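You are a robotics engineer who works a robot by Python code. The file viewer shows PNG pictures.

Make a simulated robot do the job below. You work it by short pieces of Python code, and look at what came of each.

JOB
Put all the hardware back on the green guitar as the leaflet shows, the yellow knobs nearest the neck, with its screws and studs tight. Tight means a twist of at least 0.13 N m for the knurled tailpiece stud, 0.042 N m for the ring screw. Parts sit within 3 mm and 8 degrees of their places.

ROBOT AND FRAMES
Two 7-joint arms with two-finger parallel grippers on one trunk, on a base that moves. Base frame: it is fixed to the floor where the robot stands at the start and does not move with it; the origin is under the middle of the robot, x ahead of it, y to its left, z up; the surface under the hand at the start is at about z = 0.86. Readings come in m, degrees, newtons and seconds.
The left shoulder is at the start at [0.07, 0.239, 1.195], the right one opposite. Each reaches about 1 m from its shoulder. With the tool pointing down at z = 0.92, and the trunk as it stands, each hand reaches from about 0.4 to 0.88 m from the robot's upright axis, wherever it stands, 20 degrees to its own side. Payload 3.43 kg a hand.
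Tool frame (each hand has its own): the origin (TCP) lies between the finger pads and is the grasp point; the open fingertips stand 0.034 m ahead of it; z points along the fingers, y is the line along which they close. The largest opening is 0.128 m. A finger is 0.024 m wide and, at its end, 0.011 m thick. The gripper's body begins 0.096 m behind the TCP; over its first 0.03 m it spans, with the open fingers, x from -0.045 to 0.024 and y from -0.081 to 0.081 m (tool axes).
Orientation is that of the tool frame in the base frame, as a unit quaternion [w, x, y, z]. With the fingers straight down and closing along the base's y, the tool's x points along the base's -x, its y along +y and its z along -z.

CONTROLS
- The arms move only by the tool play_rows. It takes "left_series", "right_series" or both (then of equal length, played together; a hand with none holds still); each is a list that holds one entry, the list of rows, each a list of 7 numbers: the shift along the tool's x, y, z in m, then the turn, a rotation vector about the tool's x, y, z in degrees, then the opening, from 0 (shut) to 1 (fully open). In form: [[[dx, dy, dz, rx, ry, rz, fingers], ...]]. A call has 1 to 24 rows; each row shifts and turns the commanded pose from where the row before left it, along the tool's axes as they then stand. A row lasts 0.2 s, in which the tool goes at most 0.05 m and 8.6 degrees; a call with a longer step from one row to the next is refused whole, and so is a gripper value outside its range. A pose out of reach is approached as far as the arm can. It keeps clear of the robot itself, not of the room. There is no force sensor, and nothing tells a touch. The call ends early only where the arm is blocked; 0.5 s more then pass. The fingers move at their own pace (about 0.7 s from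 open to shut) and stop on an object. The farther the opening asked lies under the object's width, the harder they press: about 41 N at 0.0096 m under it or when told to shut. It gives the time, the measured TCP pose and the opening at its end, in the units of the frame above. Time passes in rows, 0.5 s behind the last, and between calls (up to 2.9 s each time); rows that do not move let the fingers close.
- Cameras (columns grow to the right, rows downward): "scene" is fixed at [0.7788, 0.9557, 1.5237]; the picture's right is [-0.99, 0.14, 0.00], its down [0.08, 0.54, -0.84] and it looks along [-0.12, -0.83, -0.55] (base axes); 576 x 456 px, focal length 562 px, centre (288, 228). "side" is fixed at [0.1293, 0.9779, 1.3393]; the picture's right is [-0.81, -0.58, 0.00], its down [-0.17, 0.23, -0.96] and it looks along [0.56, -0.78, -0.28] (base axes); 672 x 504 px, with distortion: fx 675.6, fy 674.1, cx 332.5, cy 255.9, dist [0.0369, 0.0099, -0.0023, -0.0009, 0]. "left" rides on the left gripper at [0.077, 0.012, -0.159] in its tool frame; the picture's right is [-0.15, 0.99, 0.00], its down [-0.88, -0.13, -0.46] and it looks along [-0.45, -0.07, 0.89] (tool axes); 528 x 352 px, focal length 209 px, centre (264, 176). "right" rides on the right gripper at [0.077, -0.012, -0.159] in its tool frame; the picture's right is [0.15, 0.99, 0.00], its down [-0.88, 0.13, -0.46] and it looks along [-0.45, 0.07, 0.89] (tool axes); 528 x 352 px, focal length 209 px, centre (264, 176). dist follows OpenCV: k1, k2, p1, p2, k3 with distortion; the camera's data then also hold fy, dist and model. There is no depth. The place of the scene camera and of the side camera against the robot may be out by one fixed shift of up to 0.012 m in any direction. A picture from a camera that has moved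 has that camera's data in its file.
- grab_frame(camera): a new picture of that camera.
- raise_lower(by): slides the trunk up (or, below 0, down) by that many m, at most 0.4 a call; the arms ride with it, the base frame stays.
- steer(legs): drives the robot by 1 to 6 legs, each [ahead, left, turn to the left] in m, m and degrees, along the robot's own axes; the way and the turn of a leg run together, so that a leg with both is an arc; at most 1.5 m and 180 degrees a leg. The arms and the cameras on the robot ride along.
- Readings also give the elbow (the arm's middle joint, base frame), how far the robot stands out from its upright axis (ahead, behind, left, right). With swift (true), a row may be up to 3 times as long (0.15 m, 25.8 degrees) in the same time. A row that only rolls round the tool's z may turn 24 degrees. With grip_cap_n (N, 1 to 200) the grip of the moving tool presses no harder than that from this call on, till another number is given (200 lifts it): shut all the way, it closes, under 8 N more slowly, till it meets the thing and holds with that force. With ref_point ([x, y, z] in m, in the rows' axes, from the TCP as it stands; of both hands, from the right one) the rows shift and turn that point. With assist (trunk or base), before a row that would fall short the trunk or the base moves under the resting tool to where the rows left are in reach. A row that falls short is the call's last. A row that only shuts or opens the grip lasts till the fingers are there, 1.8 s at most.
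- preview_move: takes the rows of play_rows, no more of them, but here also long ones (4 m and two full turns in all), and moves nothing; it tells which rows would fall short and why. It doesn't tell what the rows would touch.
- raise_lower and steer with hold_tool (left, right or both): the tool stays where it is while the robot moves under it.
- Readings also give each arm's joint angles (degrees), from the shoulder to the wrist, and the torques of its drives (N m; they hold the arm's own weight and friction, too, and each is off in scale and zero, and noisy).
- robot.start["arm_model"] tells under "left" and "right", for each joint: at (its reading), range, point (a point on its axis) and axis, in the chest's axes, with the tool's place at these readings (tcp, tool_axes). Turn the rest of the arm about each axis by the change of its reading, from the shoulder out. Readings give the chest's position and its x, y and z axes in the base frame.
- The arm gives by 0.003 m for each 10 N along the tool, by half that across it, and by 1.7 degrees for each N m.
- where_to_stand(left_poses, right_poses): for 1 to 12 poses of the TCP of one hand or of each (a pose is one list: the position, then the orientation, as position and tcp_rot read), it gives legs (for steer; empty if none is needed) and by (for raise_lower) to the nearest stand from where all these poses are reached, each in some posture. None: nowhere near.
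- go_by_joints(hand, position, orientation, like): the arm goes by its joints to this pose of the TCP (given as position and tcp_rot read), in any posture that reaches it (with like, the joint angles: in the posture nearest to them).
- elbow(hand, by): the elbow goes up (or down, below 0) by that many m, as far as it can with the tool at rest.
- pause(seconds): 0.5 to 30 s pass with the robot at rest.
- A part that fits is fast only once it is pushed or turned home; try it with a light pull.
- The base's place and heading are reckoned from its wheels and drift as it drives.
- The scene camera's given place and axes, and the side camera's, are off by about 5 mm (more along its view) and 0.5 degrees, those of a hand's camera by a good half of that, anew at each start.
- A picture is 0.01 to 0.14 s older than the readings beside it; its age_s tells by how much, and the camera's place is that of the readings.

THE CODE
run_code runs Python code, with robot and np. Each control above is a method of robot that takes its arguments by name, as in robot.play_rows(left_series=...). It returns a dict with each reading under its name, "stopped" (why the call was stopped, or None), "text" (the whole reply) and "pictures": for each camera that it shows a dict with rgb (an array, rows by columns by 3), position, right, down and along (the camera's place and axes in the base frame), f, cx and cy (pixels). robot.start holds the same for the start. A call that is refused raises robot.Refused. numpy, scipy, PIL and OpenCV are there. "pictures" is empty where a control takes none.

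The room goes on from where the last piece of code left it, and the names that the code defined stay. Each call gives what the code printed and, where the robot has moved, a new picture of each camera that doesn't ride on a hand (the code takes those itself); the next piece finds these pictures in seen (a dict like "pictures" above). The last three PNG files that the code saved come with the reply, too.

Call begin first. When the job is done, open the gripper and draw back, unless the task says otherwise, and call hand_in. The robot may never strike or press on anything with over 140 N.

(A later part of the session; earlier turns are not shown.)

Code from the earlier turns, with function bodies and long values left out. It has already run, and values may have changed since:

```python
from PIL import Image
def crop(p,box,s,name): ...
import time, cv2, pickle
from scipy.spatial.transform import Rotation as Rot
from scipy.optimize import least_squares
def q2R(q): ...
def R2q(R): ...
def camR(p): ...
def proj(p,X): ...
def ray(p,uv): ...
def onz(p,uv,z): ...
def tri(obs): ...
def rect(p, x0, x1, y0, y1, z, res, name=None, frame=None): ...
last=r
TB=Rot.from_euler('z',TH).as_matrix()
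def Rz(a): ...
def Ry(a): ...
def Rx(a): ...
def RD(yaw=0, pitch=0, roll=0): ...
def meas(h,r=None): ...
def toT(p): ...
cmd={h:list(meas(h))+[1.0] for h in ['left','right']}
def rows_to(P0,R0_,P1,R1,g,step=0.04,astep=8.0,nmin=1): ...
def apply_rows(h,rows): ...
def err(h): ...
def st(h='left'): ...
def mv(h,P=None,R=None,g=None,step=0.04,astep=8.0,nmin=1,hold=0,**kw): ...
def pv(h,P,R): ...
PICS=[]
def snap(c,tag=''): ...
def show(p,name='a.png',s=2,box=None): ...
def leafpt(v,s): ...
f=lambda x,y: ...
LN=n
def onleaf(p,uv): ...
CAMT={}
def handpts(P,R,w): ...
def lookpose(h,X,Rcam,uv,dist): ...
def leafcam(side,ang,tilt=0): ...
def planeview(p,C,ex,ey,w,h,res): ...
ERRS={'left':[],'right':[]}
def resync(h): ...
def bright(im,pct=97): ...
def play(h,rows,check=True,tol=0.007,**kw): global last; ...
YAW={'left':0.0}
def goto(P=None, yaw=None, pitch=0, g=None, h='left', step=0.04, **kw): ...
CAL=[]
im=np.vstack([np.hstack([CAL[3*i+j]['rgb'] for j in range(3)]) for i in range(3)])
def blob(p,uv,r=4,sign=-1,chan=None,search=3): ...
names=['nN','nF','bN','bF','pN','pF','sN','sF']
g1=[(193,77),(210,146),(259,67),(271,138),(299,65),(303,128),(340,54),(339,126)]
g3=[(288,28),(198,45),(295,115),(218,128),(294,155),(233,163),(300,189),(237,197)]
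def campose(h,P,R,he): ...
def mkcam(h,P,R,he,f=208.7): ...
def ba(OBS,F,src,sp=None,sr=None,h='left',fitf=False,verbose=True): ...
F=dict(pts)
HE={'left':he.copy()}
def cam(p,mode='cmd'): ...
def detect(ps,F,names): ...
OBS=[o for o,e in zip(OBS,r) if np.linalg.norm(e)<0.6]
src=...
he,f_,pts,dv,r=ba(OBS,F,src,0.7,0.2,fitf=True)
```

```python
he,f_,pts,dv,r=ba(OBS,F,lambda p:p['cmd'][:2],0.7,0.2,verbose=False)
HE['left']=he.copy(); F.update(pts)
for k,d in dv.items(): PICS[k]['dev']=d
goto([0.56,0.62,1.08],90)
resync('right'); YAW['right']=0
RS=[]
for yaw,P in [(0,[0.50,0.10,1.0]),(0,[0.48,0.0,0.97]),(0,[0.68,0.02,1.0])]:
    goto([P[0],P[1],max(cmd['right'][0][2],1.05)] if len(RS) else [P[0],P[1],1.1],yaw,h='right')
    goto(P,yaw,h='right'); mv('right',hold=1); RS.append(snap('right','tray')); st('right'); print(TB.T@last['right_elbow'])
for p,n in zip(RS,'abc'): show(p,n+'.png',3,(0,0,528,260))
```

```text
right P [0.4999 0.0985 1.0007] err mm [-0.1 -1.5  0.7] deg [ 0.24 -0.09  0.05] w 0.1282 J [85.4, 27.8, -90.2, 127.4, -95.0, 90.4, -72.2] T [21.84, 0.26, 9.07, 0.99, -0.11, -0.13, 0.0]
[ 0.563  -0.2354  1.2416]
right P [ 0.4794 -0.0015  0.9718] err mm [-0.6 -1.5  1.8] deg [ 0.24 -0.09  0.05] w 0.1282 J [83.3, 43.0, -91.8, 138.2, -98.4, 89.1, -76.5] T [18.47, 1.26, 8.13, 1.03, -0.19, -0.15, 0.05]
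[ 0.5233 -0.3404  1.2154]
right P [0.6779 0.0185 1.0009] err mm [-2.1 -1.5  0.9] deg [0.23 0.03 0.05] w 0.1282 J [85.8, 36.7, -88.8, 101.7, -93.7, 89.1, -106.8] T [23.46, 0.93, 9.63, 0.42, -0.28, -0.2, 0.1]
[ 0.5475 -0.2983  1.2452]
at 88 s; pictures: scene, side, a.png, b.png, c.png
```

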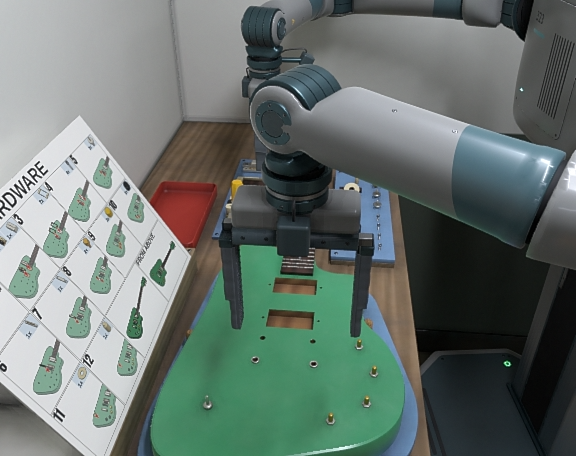

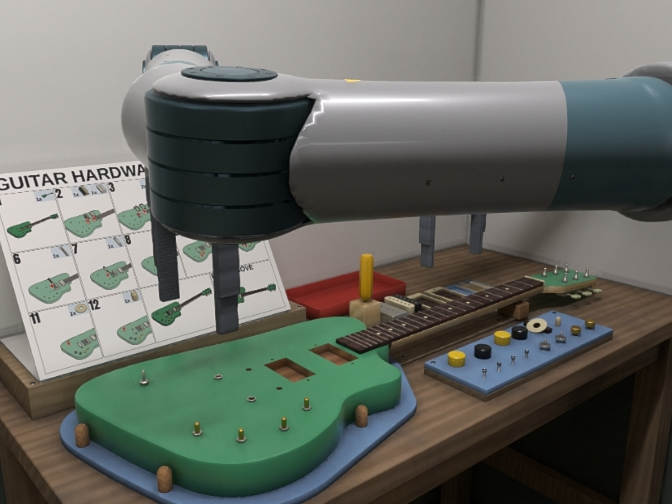

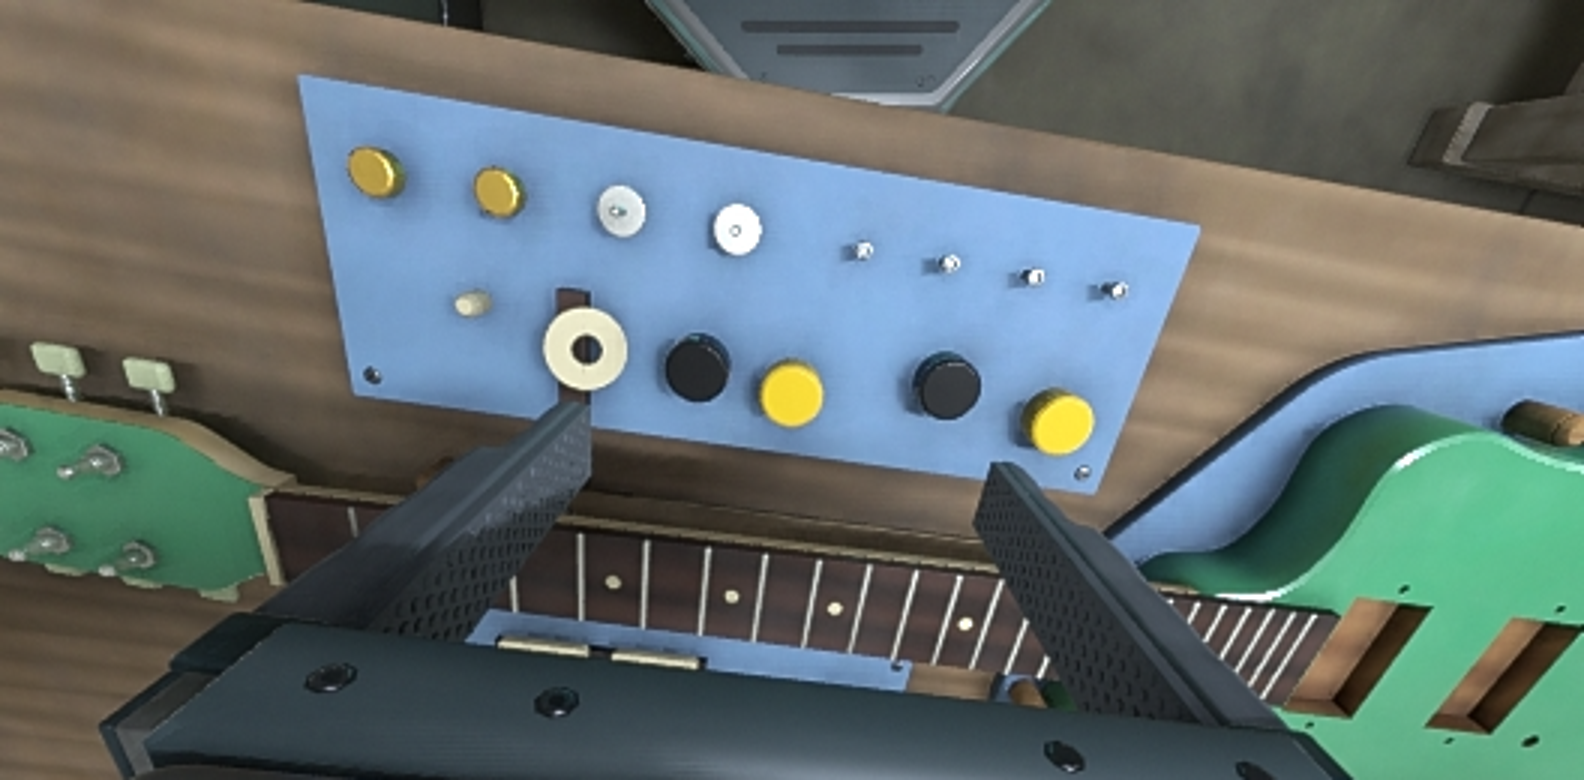

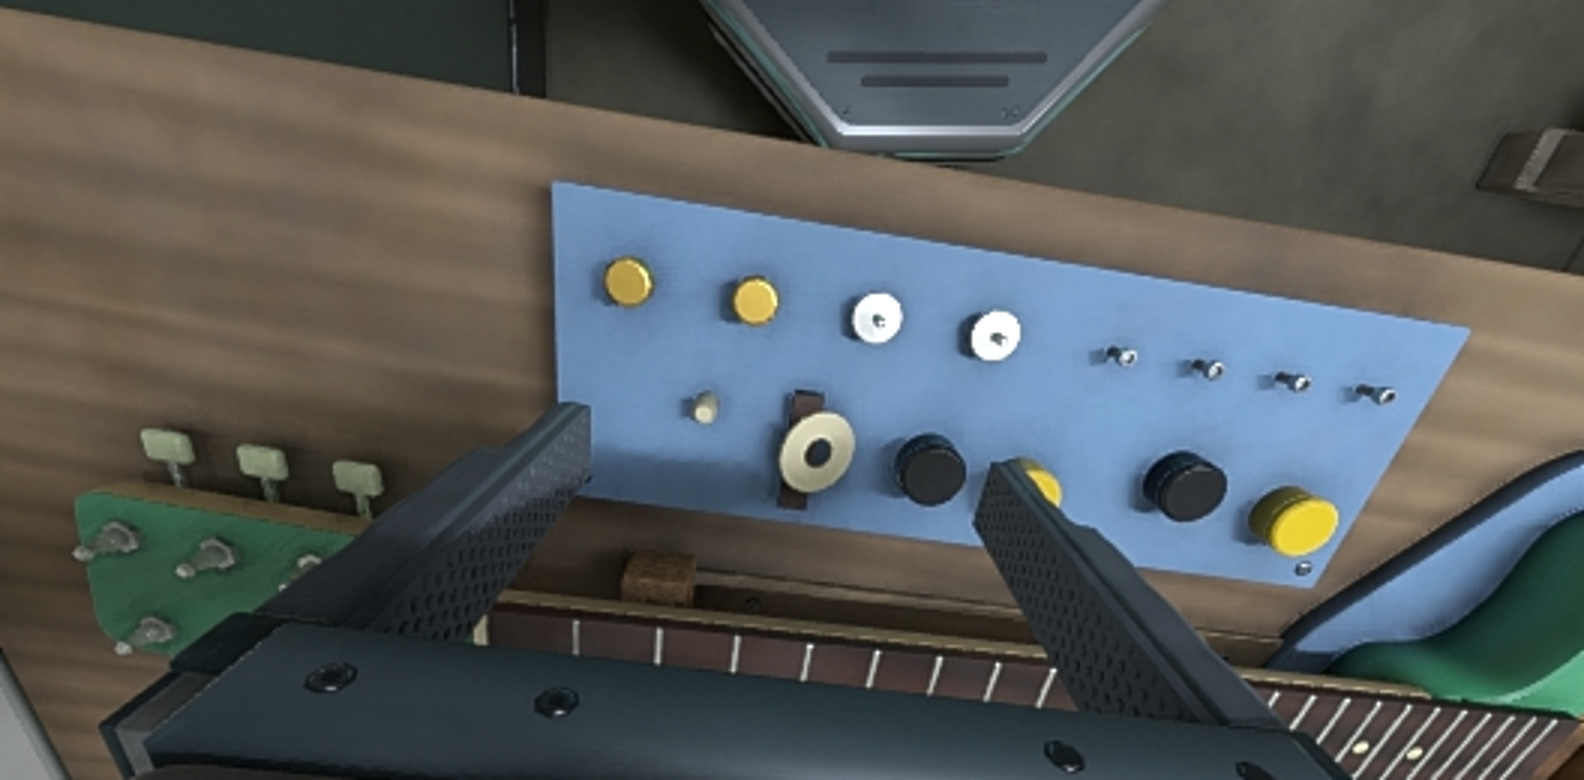

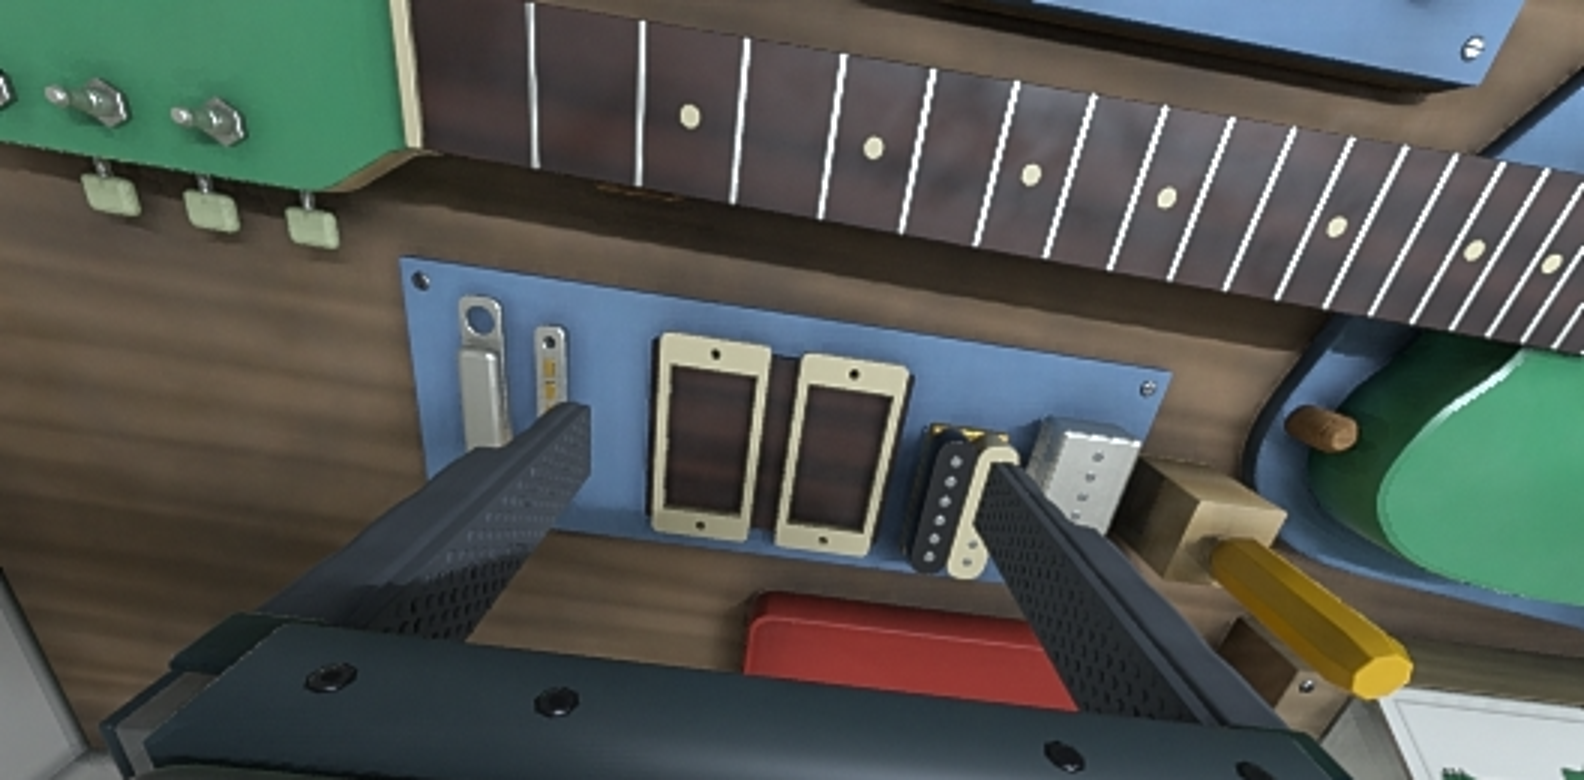

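```python
for yaw,P in [(0,[0.73,0.0,0.97]),(0,[0.74,0.12,1.07]),(-60,[0.68,0.08,1.07])]:
    c=cmd['right'][0]; goto([c[0],c[1],max(c[2],P[2])],h='right')
    goto([P[0],P[1],cmd['right'][0][2]],yaw,h='right')
    goto(P,yaw,h='right'); mv('right',hold=1); RS.append(snap('right','tray')); st('right'); print(TB.T@last['right_elbow'])
for p,n in zip(RS[3:],'abc'): show(p,n+'.png',4,(110,20,480,220))
```

```text
right P [ 0.7294 -0.0024  0.9699] err mm [-0.6 -2.4 -0.1] deg [ 0.13 -0.1   0.05] w 0.1282 J [83.5, 35.9, -89.2, 91.2, -95.5, 86.7, -116.3] T [25.0, 1.02, 9.61, 1.19, -0.22, 0.0, 0.13]
[ 0.549  -0.2915  1.2267]
right P [0.7401 0.1168 1.071 ] err mm [ 0.1 -3.2  1. ] deg [ 0.    0.   -0.06] w 0.1282 J [91.0, 21.0, -85.8, 81.0, -89.9, 94.4, -111.7] T [27.92, -0.57, 9.83, 0.13, -0.26, -0.18, 0.11]
[ 0.5771 -0.184   1.2821]
right P [0.6784 0.0791 1.0703] err mm [-1.6 -0.9  0.3] deg [-0.19 -0.17  0.15] w 0.1282 J [91.6, 29.0, -86.7, 97.7, -88.5, 93.8, -43.0] T [25.31, -0.58, 10.03, -0.19, -0.22, -0.24, 0.14]
[ 0.5653 -0.2437  1.2864]
at 97 s; pictures: scene, side, a.png, b.png, c.png
```

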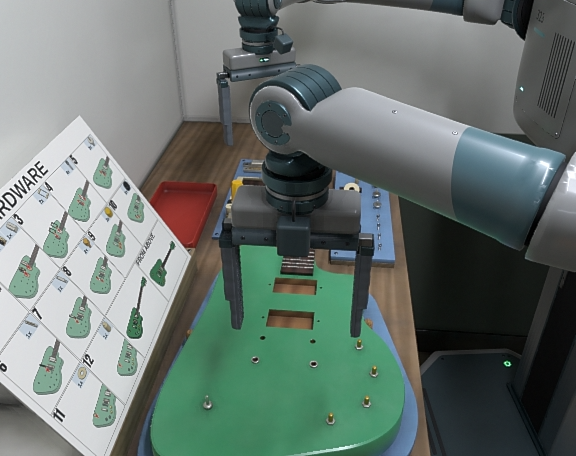

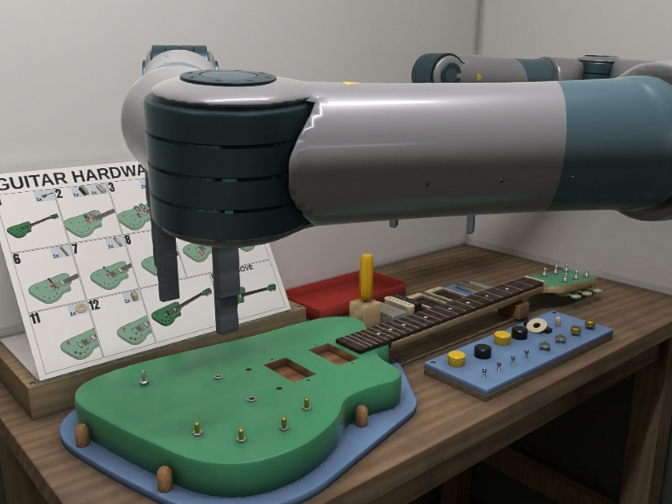

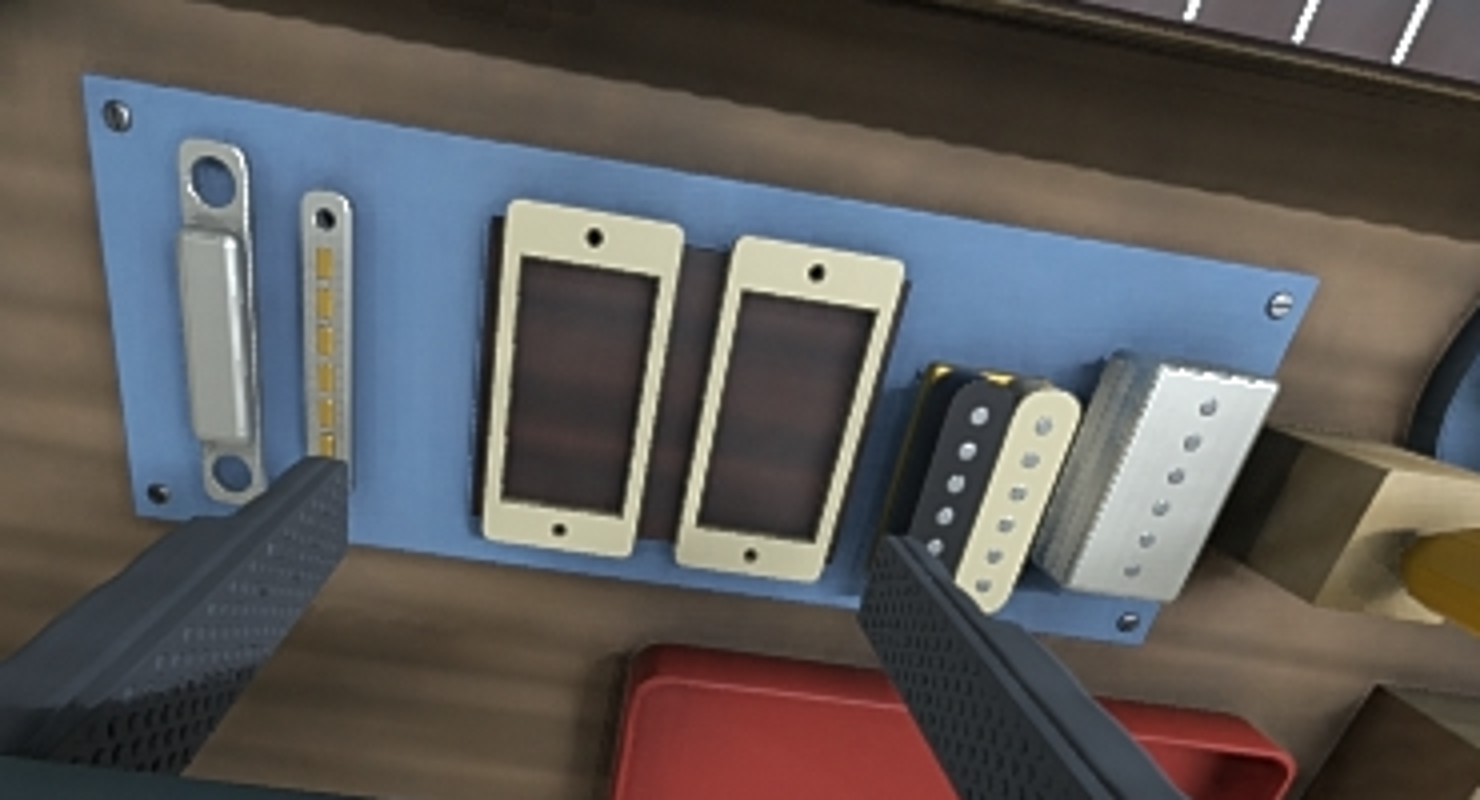

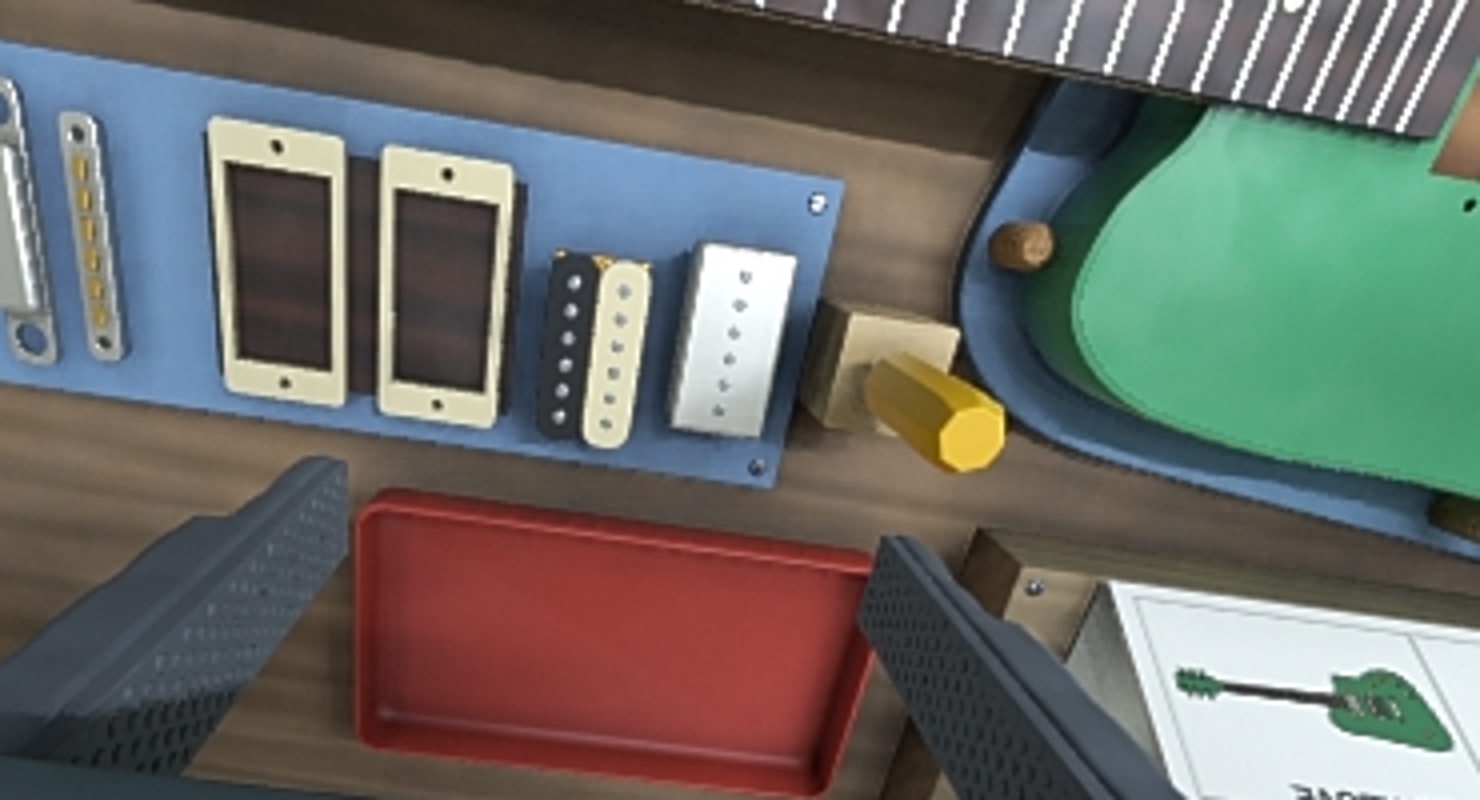

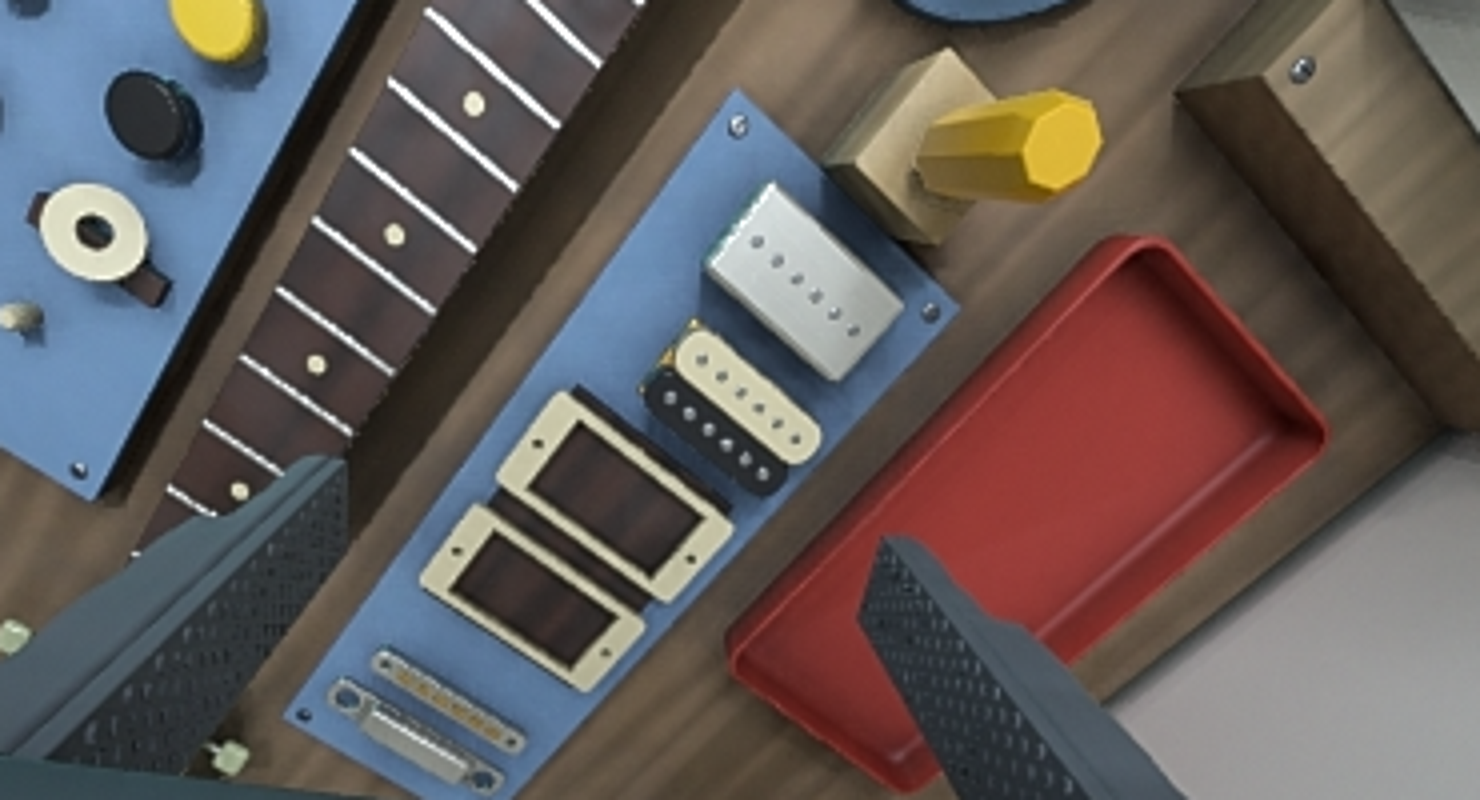

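```python
goto([0.50,0.78,1.12],90); st()
RC=[]
goto([0.55,0.25,1.10],0,h='right')
for yaw,P in [(30,[0.56,0.44,1.02]),(0,[0.60,0.45,0.99]),(-45,[0.56,0.46,1.05]),(-90,[0.57,0.44,0.99]),(-135,[0.55,0.42,1.03]),(-180,[0.55,0.45,0.99]),(-240,[0.55,0.45,1.02])]:
    try: goto(P,yaw,h='right')
    except RuntimeError as e: print(e); continue
    mv('right',hold=1); RC.append(snap('right','cal')); print(yaw,err('right'),last['right_joint angles'])
HE['right']=np.zeros(6)
def detect(ps,F,names,search=3,lim=3.5):
    O=[]
    for p in ps:
        c=cam(p)
        for n in names:
            uv=proj(c,F[n])[0]; b=blob(p,uv,r=4 if n[0]!='s' else 3,search=search)
            if b is not None and abs(b[1])>25 and b[2]<0.15*abs(b[1]) and b[3]>60 and np.linalg.norm(b[0]-uv)<lim: O.append((p,n,b[0]))
    return O
OR=detect(RC,F,names,6,8); print(len(OR))
he,f_,ptsR,dv,r=ba(OR,F,lambda p:p['cmd'][:2],0.7,0.2,h='right')
HE['right']=he.copy(); 
OR=detect(RC,ptsR,names); print(len(OR))
he,f_,ptsR,dv,r=ba(OR,ptsR,lambda p:p['cmd'][:2],0.7,0.2,h='right')
OR=[o for o,e in zip(OR,r) if np.linalg.norm(e)<0.6]; print(len(OR))
he,f_,ptsR,dv,r=ba(OR,ptsR,lambda p:p['cmd'][:2],0.7,0.2,h='right')
print(np.array(list(dv.values())).round(2))
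print({n:((ptsR[n]-F[n])*1000).round(1) for n in ptsR})
```

```text
left P [0.5012 0.7807 1.1149] err mm [ 1.2  0.7 -5.1] deg [-0.16 -0.02 -0.24] w 0.1276 J [92.0, 75.1, -79.7, 88.2, -89.8, 102.1, -85.2] T [16.98, 0.08, 10.61, -0.66, -0.21, 0.26, -0.1]
30 (array([-0.8613, -0.7845, -0.6   ]), array([0.1062, 0.0432, 0.1711])) [88.2, -18.0, -89.8, 63.8, -92.0, 89.5, -119.8]
0 (array([-0.7022,  0.8967, -0.1   ]), array([-0.2418,  0.0852,  0.1637])) [86.0, -21.5, -91.2, 50.7, -93.1, 87.8, -99.5]
-45 (array([-0.9828,  0.34  ,  0.4   ]), array([-0.1104,  0.0303, -0.1329])) [90.7, -21.6, -87.9, 57.7, -90.5, 91.7, -47.3]
-90 (array([-1.8115, -1.4705,  0.4   ]), array([-0.    , -0.    ,  0.0801])) [84.7, -18.3, -90.9, 61.4, -95.1, 88.1, -1.8]
-135 (array([-0.9315, -0.7918,  0.7   ]), array([ 0.0429,  0.1564, -0.0691])) [87.2, -14.7, -87.8, 70.9, -93.5, 91.5, 49.0]
-180 (array([-1.7902, -2.3217,  1.2   ]), array([-0.0995, -0.128 ,  0.05  ])) [83.8, -19.6, -89.8, 62.7, -96.7, 89.2, 90.6]
-240 (array([-1.1442, -0.4027, -0.1   ]), array([-0.0445, -0.1056,  0.2392])) [85.2, -19.7, -85.8, 62.9, -96.9, 93.0, 150.4]
44
he [-1.85  0.6   0.04 -0.04  0.26 -0.03] f 208.7 rms px 0.221 max 1.26 cost 32.7
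dev std [0.38 0.22 0.48 0.06 0.05 0.08]
44
he [-1.76  1.07  0.08 -0.04  0.16 -0.05] f 208.7 rms px 0.12 max 0.89 cost 16.6
dev std [0.34 0.2  0.47 0.04 0.08 0.09]
43
he [-2.15  1.62  0.07  0.07  0.07 -0.09] f 208.7 rms px 0.063 max 0.3 cost 9.5
dev std [0.36 0.19 0.43 0.05 0.07 0.08]
[[-0.25  0.33 -1.05  0.08  0.06 -0.02]
 [ 0.14  0.11  0.11 -0.07  0.01  0.04]
 [-0.    0.17  0.31  0.03 -0.03  0.06]
 [-0.14 -0.19  0.16  0.02 -0.06 -0.02]
 [-0.5  -0.11  0.11 -0.02  0.15 -0.18]
 [ 0.15 -0.2   0.14  0.02 -0.01 -0.  ]
 [ 0.72 -0.08 -0.21 -0.04 -0.08  0.11]]
{'bF': array([ 2.4,  2.3, -3.8]), 'bN': array([ 2. ,  1.8, -3.5]), 'nF': array([ 3. ,  1.8, -3.5]), 'nN': array([ 2.5,  1.4, -3.6]), 'pF': array([ 2.3,  2.6, -3.9]), 'pN': array([ 1.8,  2.1, -3.8]), 'sF': array([  1.3,   6.3, -12.2]), 'sN': array([ 1.4,  2.1, -3.1])}
at 117 s; pictures: scene, side
```

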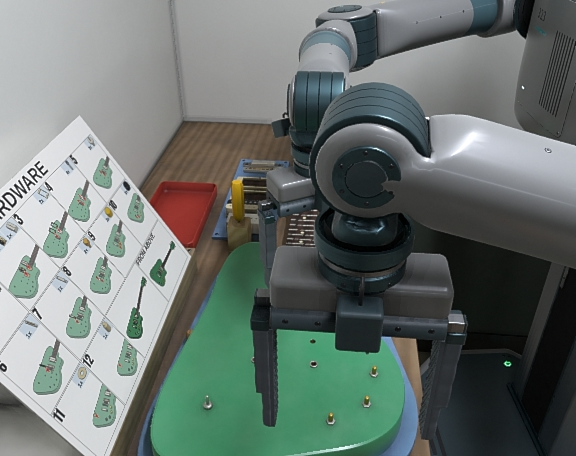

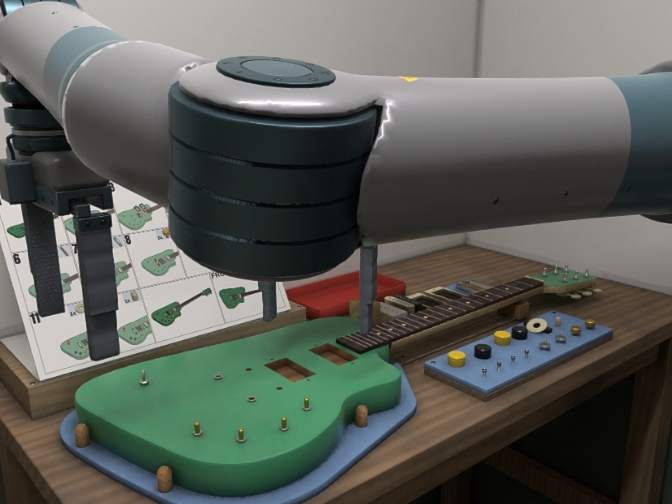

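```python
HE['right']=he.copy()
for k,d in dv.items(): PICS[k]['dev']=d
OFFR=np.mean([ptsR[n]-F[n] for n in ['bF','bN','nF','nN','pF','pN']],0); print(OFFR)
def over(c,polys,box,s,col=None,gam=1.0):
    box=[int(b) for b in box]
    im=Image.fromarray(c['rgb']).crop(box); im=im.resize((int(im.width*s),int(im.height*s)),Image.BICUBIC)
    a=np.array(im)
    if gam!=1: a=((a/255.)**gam*255).astype(np.uint8)
    a=np.ascontiguousarray(a)
    cols=[(255,0,0),(0,255,255),(255,0,255),(255,255,0),(0,255,0),(255,128,0)]
    for i,pl in enumerate(polys):
        cc=cols[i%6] if col is None else col[i]
        uv=(proj(c,np.array(pl))-box[:2])*s-0.5
        if len(uv)==1: cv2.drawMarker(a,tuple(int(round(x)) for x in uv[0]),cc,cv2.MARKER_CROSS,9,1)
        else: cv2.polylines(a,[np.round(uv*16).astype(np.int32)],False,cc,1,cv2.LINE_AA,4)
    return a
def around(c,X,hw,hh=None):
    uv=proj(c,X)[0]; hh=hh or hw
    return [int(uv[0])-hw,int(uv[1])-hh,int(uv[0])+hw,int(uv[1])+hh]
def toolcam(p):
    c=mkcam(p['cam'],np.zeros(3),np.eye(3),HE[p['cam']]); c['rgb']=p['rgb']; return c
def fingers(w,zt=0.034):
    out=[]
    for s in(-1,1):
        y=s*w/2; y2=s*(w/2+0.011)
        out.append([[-0.012,y,0],[-0.012,y,zt],[0.012,y,zt],[0.012,y2,zt],[0.012,y2,0],[0.012,y,0],[0.012,y,zt]])
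    return out
def save(ims,name='a.png',n=None):
    n=n or len(ims); H=max(i.shape[0] for i in ims); W=max(i.shape[1] for i in ims)
    ims=[np.pad(i,((0,H-i.shape[0]),(0,W-i.shape[1]),(0,0))) for i in ims]
    while len(ims)%n: ims.append(ims[0]*0)
    Image.fromarray(np.vstack([np.hstack(ims[i:i+n]) for i in range(0,len(ims),n)])).save(name)
goto([0.56,0.36,1.06],-90,h='right')
goto([0.58,0.68,1.05],0)
FP={'left':[],'right':[]}
for h in FP:
    ims=[]
    for g in (1.0,0.5,0.1):
        mv(h,g=g,hold=1); p=snap(h,'fing'); FP[h].append(p); print(h,p['w'])
        ims.append(over(toolcam(p),fingers(p['w']),(170,125,360,195),8,gam=0.6))
    save(ims,h+'.png',1)
st()
```

```text
[ 0.0023  0.002  -0.0037]
left 0.1276
left 0.0637
left 0.0125
right 0.1282
right 0.0635
right 0.0124
left P [0.5798 0.6814 1.0462] err mm [-0.2  1.4 -3.8] deg [ 0.13 -0.1   0.16] w 0.0125 J [85.9, 64.0, -81.9, 90.8, -92.2, 94.2, -161.7] T [21.47, 2.48, 10.62, -0.53, -0.11, 0.25, 0.01]
at 131 s; pictures: scene, side, left.png, right.png
```

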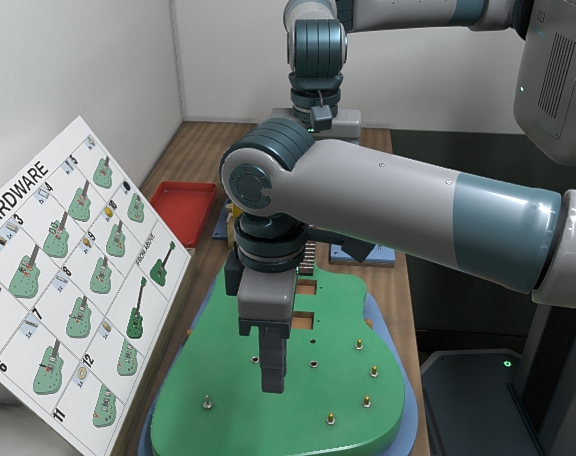

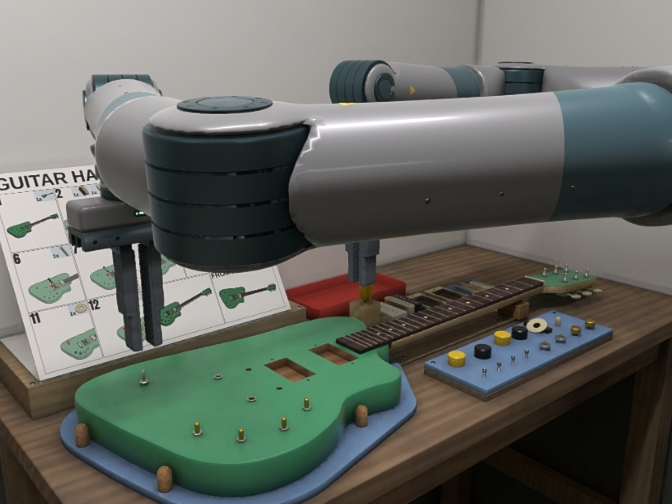

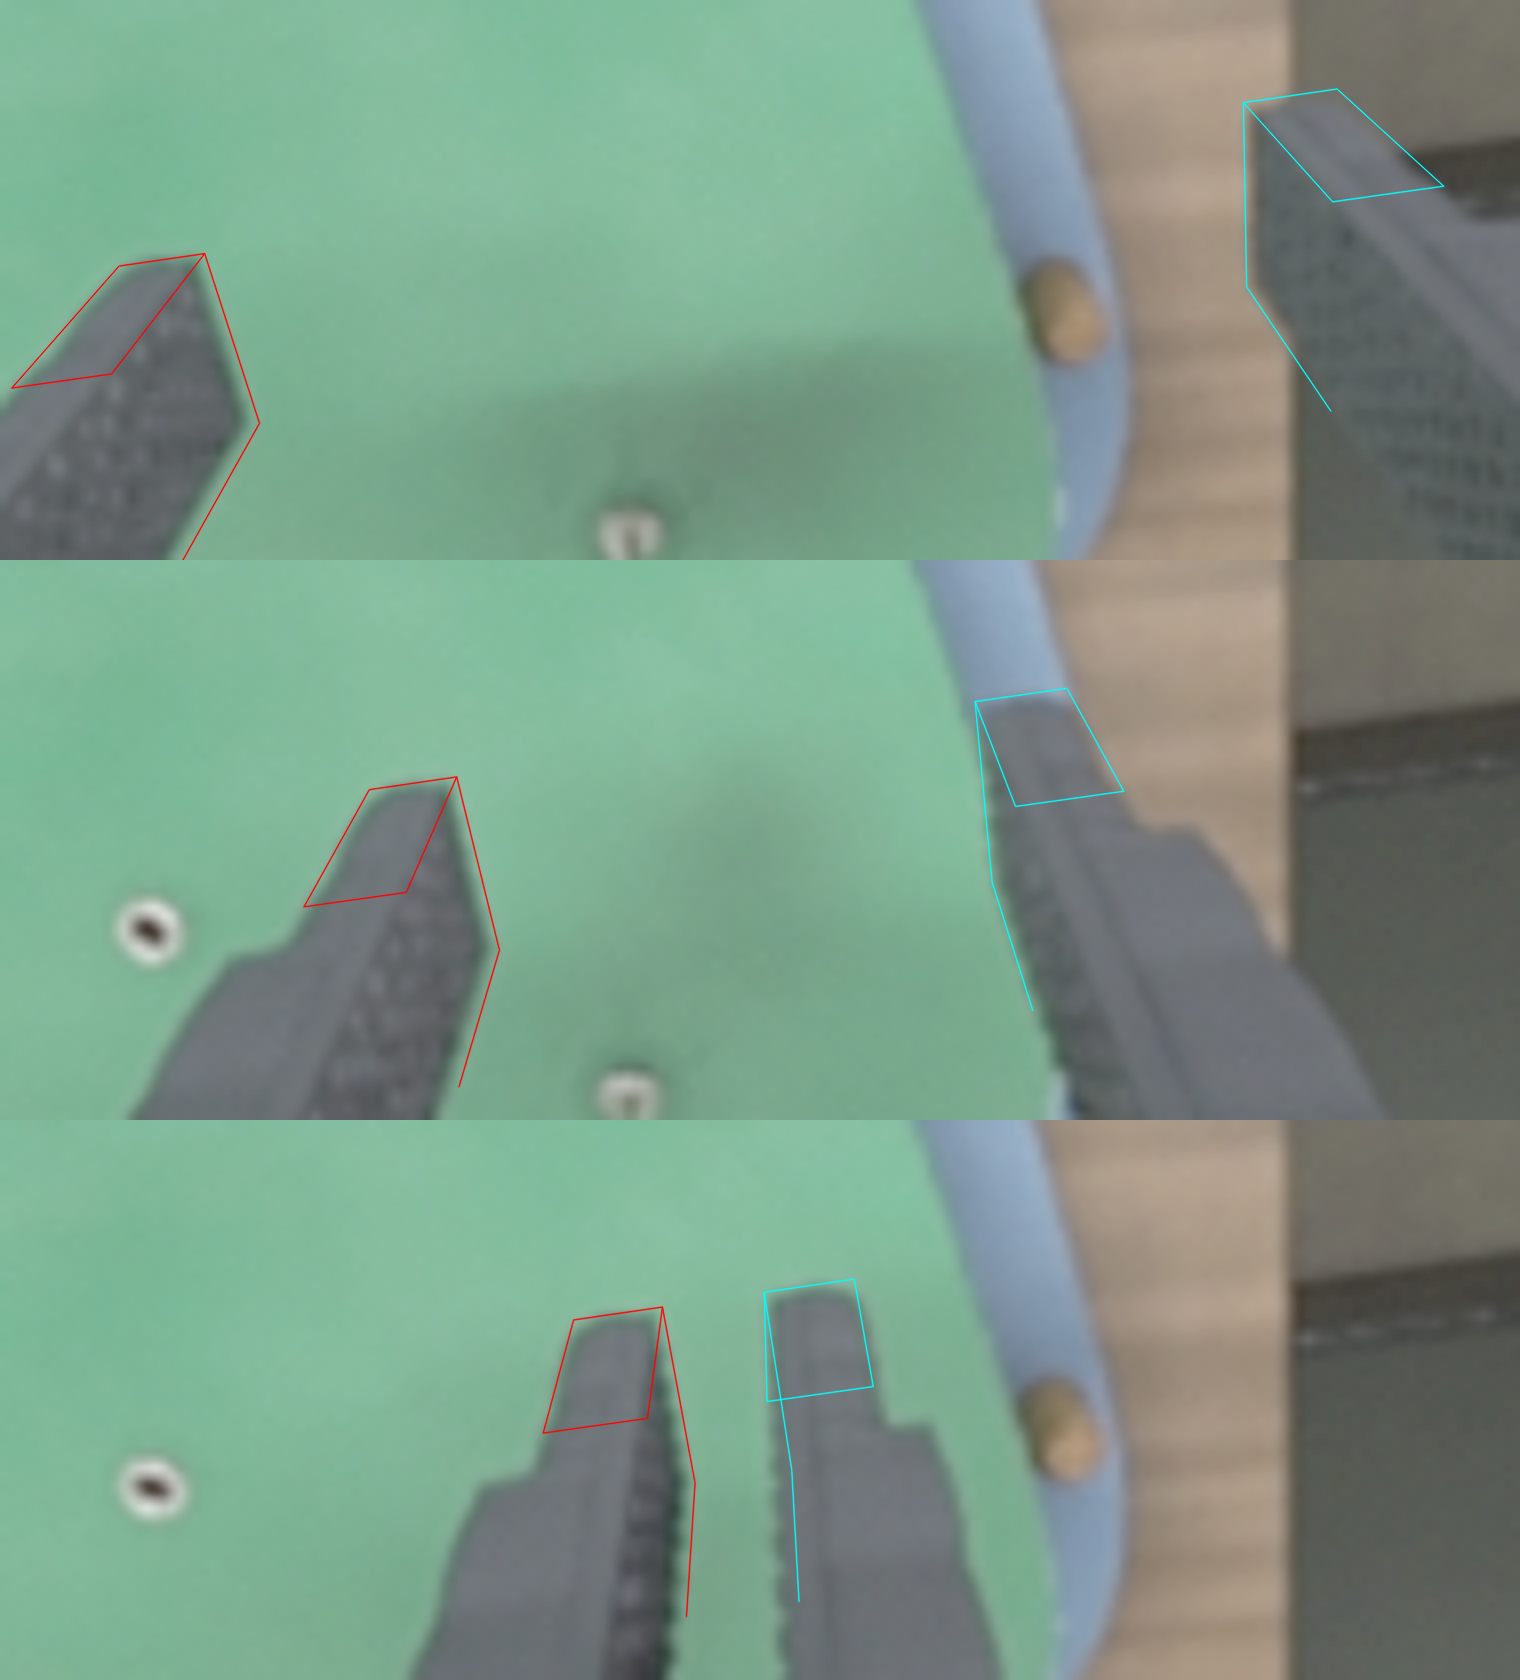

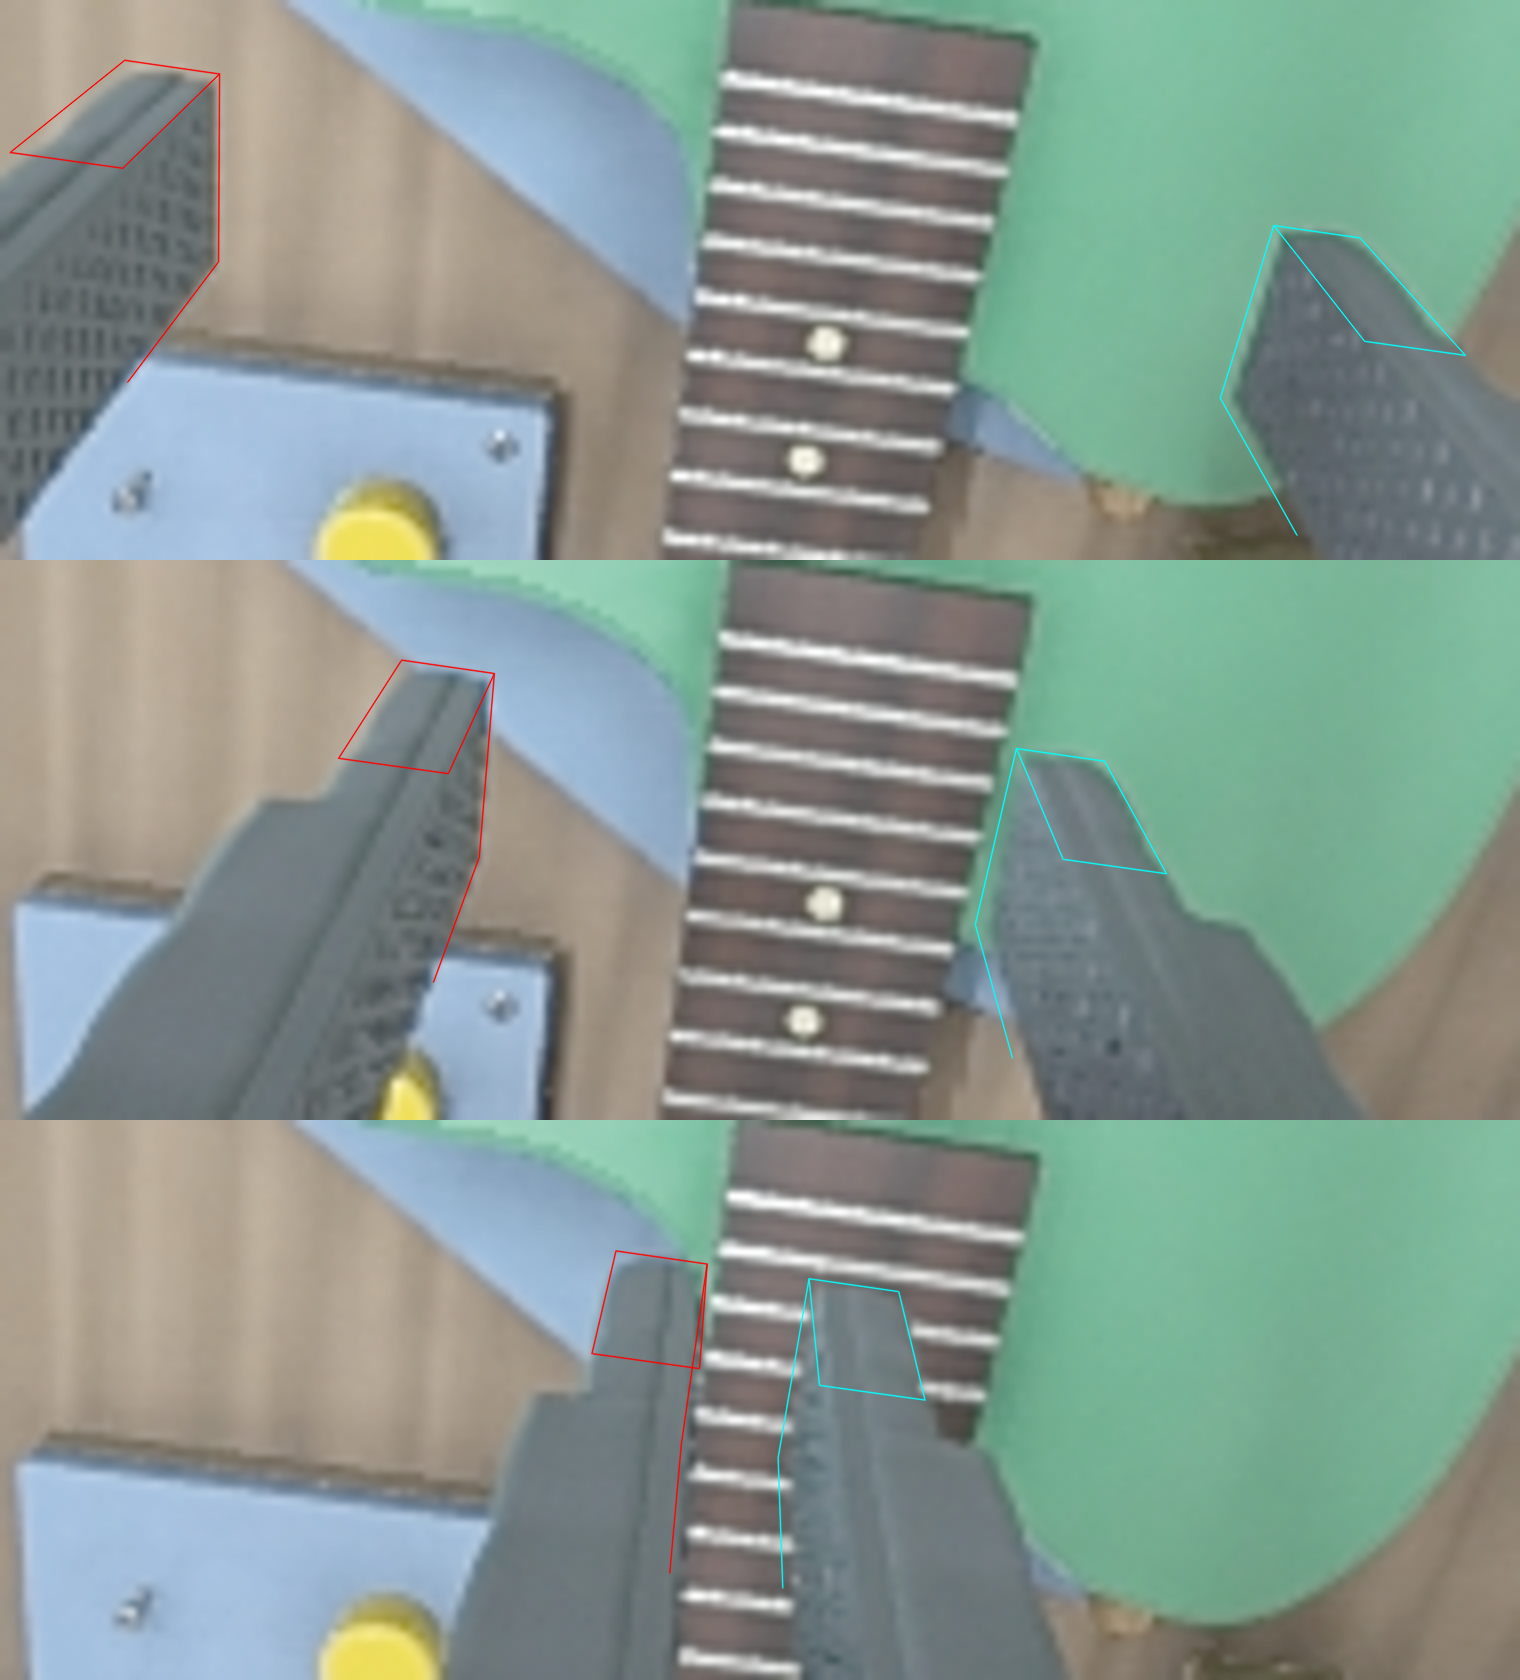

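```python
for p in PICS:
    if p['cam']=='right' and 'cmd' in p: p['cmd'][0]=p['cmd'][0]-OFFR
cmd['right'][0]=cmd['right'][0]-OFFR
MOFF={'left':np.array([1.19,1.37,-2.13])*1e-3,'right':np.array([1.14,1.37,-3.46])*1e-3}
_meas=meas
def meas(h,r=None):
    P,R=_meas(h,r); return P-MOFF[h],R
ERRS={'left':[],'right':[]}
LM={n:dict(X=F[n].copy(),sign=-1,r=4 if n[0]!='s' else 3) for n in names}
def hidden(p,X):
    # is the sight line to X covered by own fingers/body (rough)
    c=cam(p); uv=proj(c,X)[0]; t=toolcam(p); w=p['w']
    if uv[1]>205-(uv[0]-264)*0.1*(1 if p['cam']=='left' else -1)+18: return True
    for s in(-1,1):
        k=np.array([[x,s*(w/2+y),z] for x in(-.012,.012) for y,z in((0,.034),(.011,.034),(.019,-.005),(0,-.09),(.022,-.09))])
        hull=cv2.convexHull(proj(t,k).astype(np.float32))
        if cv2.pointPolygonTest(hull,(float(uv[0]),float(uv[1])),True)>-4: return True
    return False
def lmobs(p,use=None,search=3,lim=4):
    c=cam(p); O=[]
    for n,l in LM.items():
        if use and n not in use: continue
        if (l['X']-c['position'])@c['along']<0.05 or np.linalg.norm(l['X']-c['position'])>0.36 or hidden(p,l['X']): continue
        uv=proj(c,l['X'])[0]; b=blob(p,uv,r=l['r'],sign=l['sign'],search=search,chan=l.get('chan'))
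        if b is not None and b[1]*l['sign']>20 and b[2]<0.15*abs(b[1]) and (l['sign']>0 or b[3]>50) and np.linalg.norm(b[0]-uv)<lim: O.append((n,b[0]))
    return O
def locate(p,use=None,search=3,lim=4,verbose=True,sr=0.15):
    p.pop('dev',None); O=lmobs(p,use,search,lim)
    if len(O)<2:
        print('locate: too few',[o[0] for o in O]); return None
    P,R=p['cmd'][:2]; X=np.array([LM[n]['X'] for n,_ in O]); U=np.array([u for _,u in O])
    def res(d):
        c=mkcam(p['cam'],P+d[:3]*1e-3,Rot.from_rotvec(d[3:],degrees=True).as_matrix()@R,HE[p['cam']])
        return np.r_[(proj(c,X)-U).ravel()/0.1,d[:3]/2.0,d[3:]/sr]
    s=least_squares(res,np.zeros(6),loss='cauchy',f_scale=2); p['dev']=s.x
    e=np.linalg.norm(s.fun[:-6].reshape(-1,2),axis=1)*0.1
    if verbose: print('dev',s.x.round(2),'n',len(O),'res',np.median(e).round(2),[O[i][0] for i in np.where(e>0.4)[0]])
    return s.x
def reloc(h='left',**kw):
    p=snap(h); d=locate(p,**kw)
    if d is not None:
        cmd[h][0]=cmd[h][0]+d[:3]*1e-3; ERRS[h].clear()
    return p
goto([0.50,0.10,1.12],-90,h='right')
goto([0.58,0.535,0.975],90,g=0.08); p=reloc()
for z in [0.962,0.956,0.955,0.954,0.953,0.952,0.951,0.950]:
    mv('left',[0.58,0.535,z],hold=1); p=snap('left'); print(z,err('left')[0].round(1),last['left_joint torques'],end=' '); d=locate(p)
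    if d[2]>1.3: break
mv('left',[0.58,0.535,0.965],hold=1); p=snap('left'); locate(p);
```

```text
dev [-0.91 -0.54 -0.59 -0.08 -0.04  0.2 ] n 5 res 0.07 []
0.962 [-0.2  0.4 -1.7] [22.42, 3.46, 10.53, 0.93, -0.2, 0.13, -0.01] dev [ 0.21  0.18 -1.08 -0.04  0.01  0.27] n 5 res 0.08 []
0.956 [ 0.9 -1.7  0.2] [21.78, 4.42, 10.48, 0.9, -0.18, 0.13, -0.08] dev [ 0.85 -0.21 -0.48 -0.04 -0.01  0.22] n 5 res 0.07 []
0.955 [ 0.8 -0.8 -0.9] [22.77, 3.58, 10.33, -0.02, -0.15, 0.08, 0.02] dev [ 0.87 -0.22 -0.71 -0.06 -0.04  0.26] n 5 res 0.07 []
0.954 [ 0.8 -0.8 -0.2] [21.83, 4.44, 10.97, 0.47, -0.25, 0.08, -0.11] dev [ 0.88 -0.28  0.08 -0.05 -0.01  0.25] n 5 res 0.07 []
0.953 [ 2.  -0.7 -0.1] [21.75, 4.59, 10.69, -0.04, -0.18, 0.11, -0.02] dev [ 1.01 -0.22 -0.27 -0.03  0.01  0.27] n 5 res 0.07 []
0.952 [ 2.  -0.7  0.9] [21.73, 4.29, 10.7, 0.83, -0.13, 0.23, -0.09] dev [ 1.04 -0.21  0.63 -0.04  0.01  0.26] n 5 res 0.07 []
0.951 [ 1.9 -0.8  1.9] [21.17, 3.42, 9.5, 0.4, -0.11, 0.14, -0.03] dev [ 1.06 -0.22  1.6  -0.04  0.01  0.26] n 5 res 0.08 []
dev [ 0.3  -0.63 -0.23 -0.05 -0.01  0.28] n 5 res 0.07 []
at 140 s; pictures: scene, side
```

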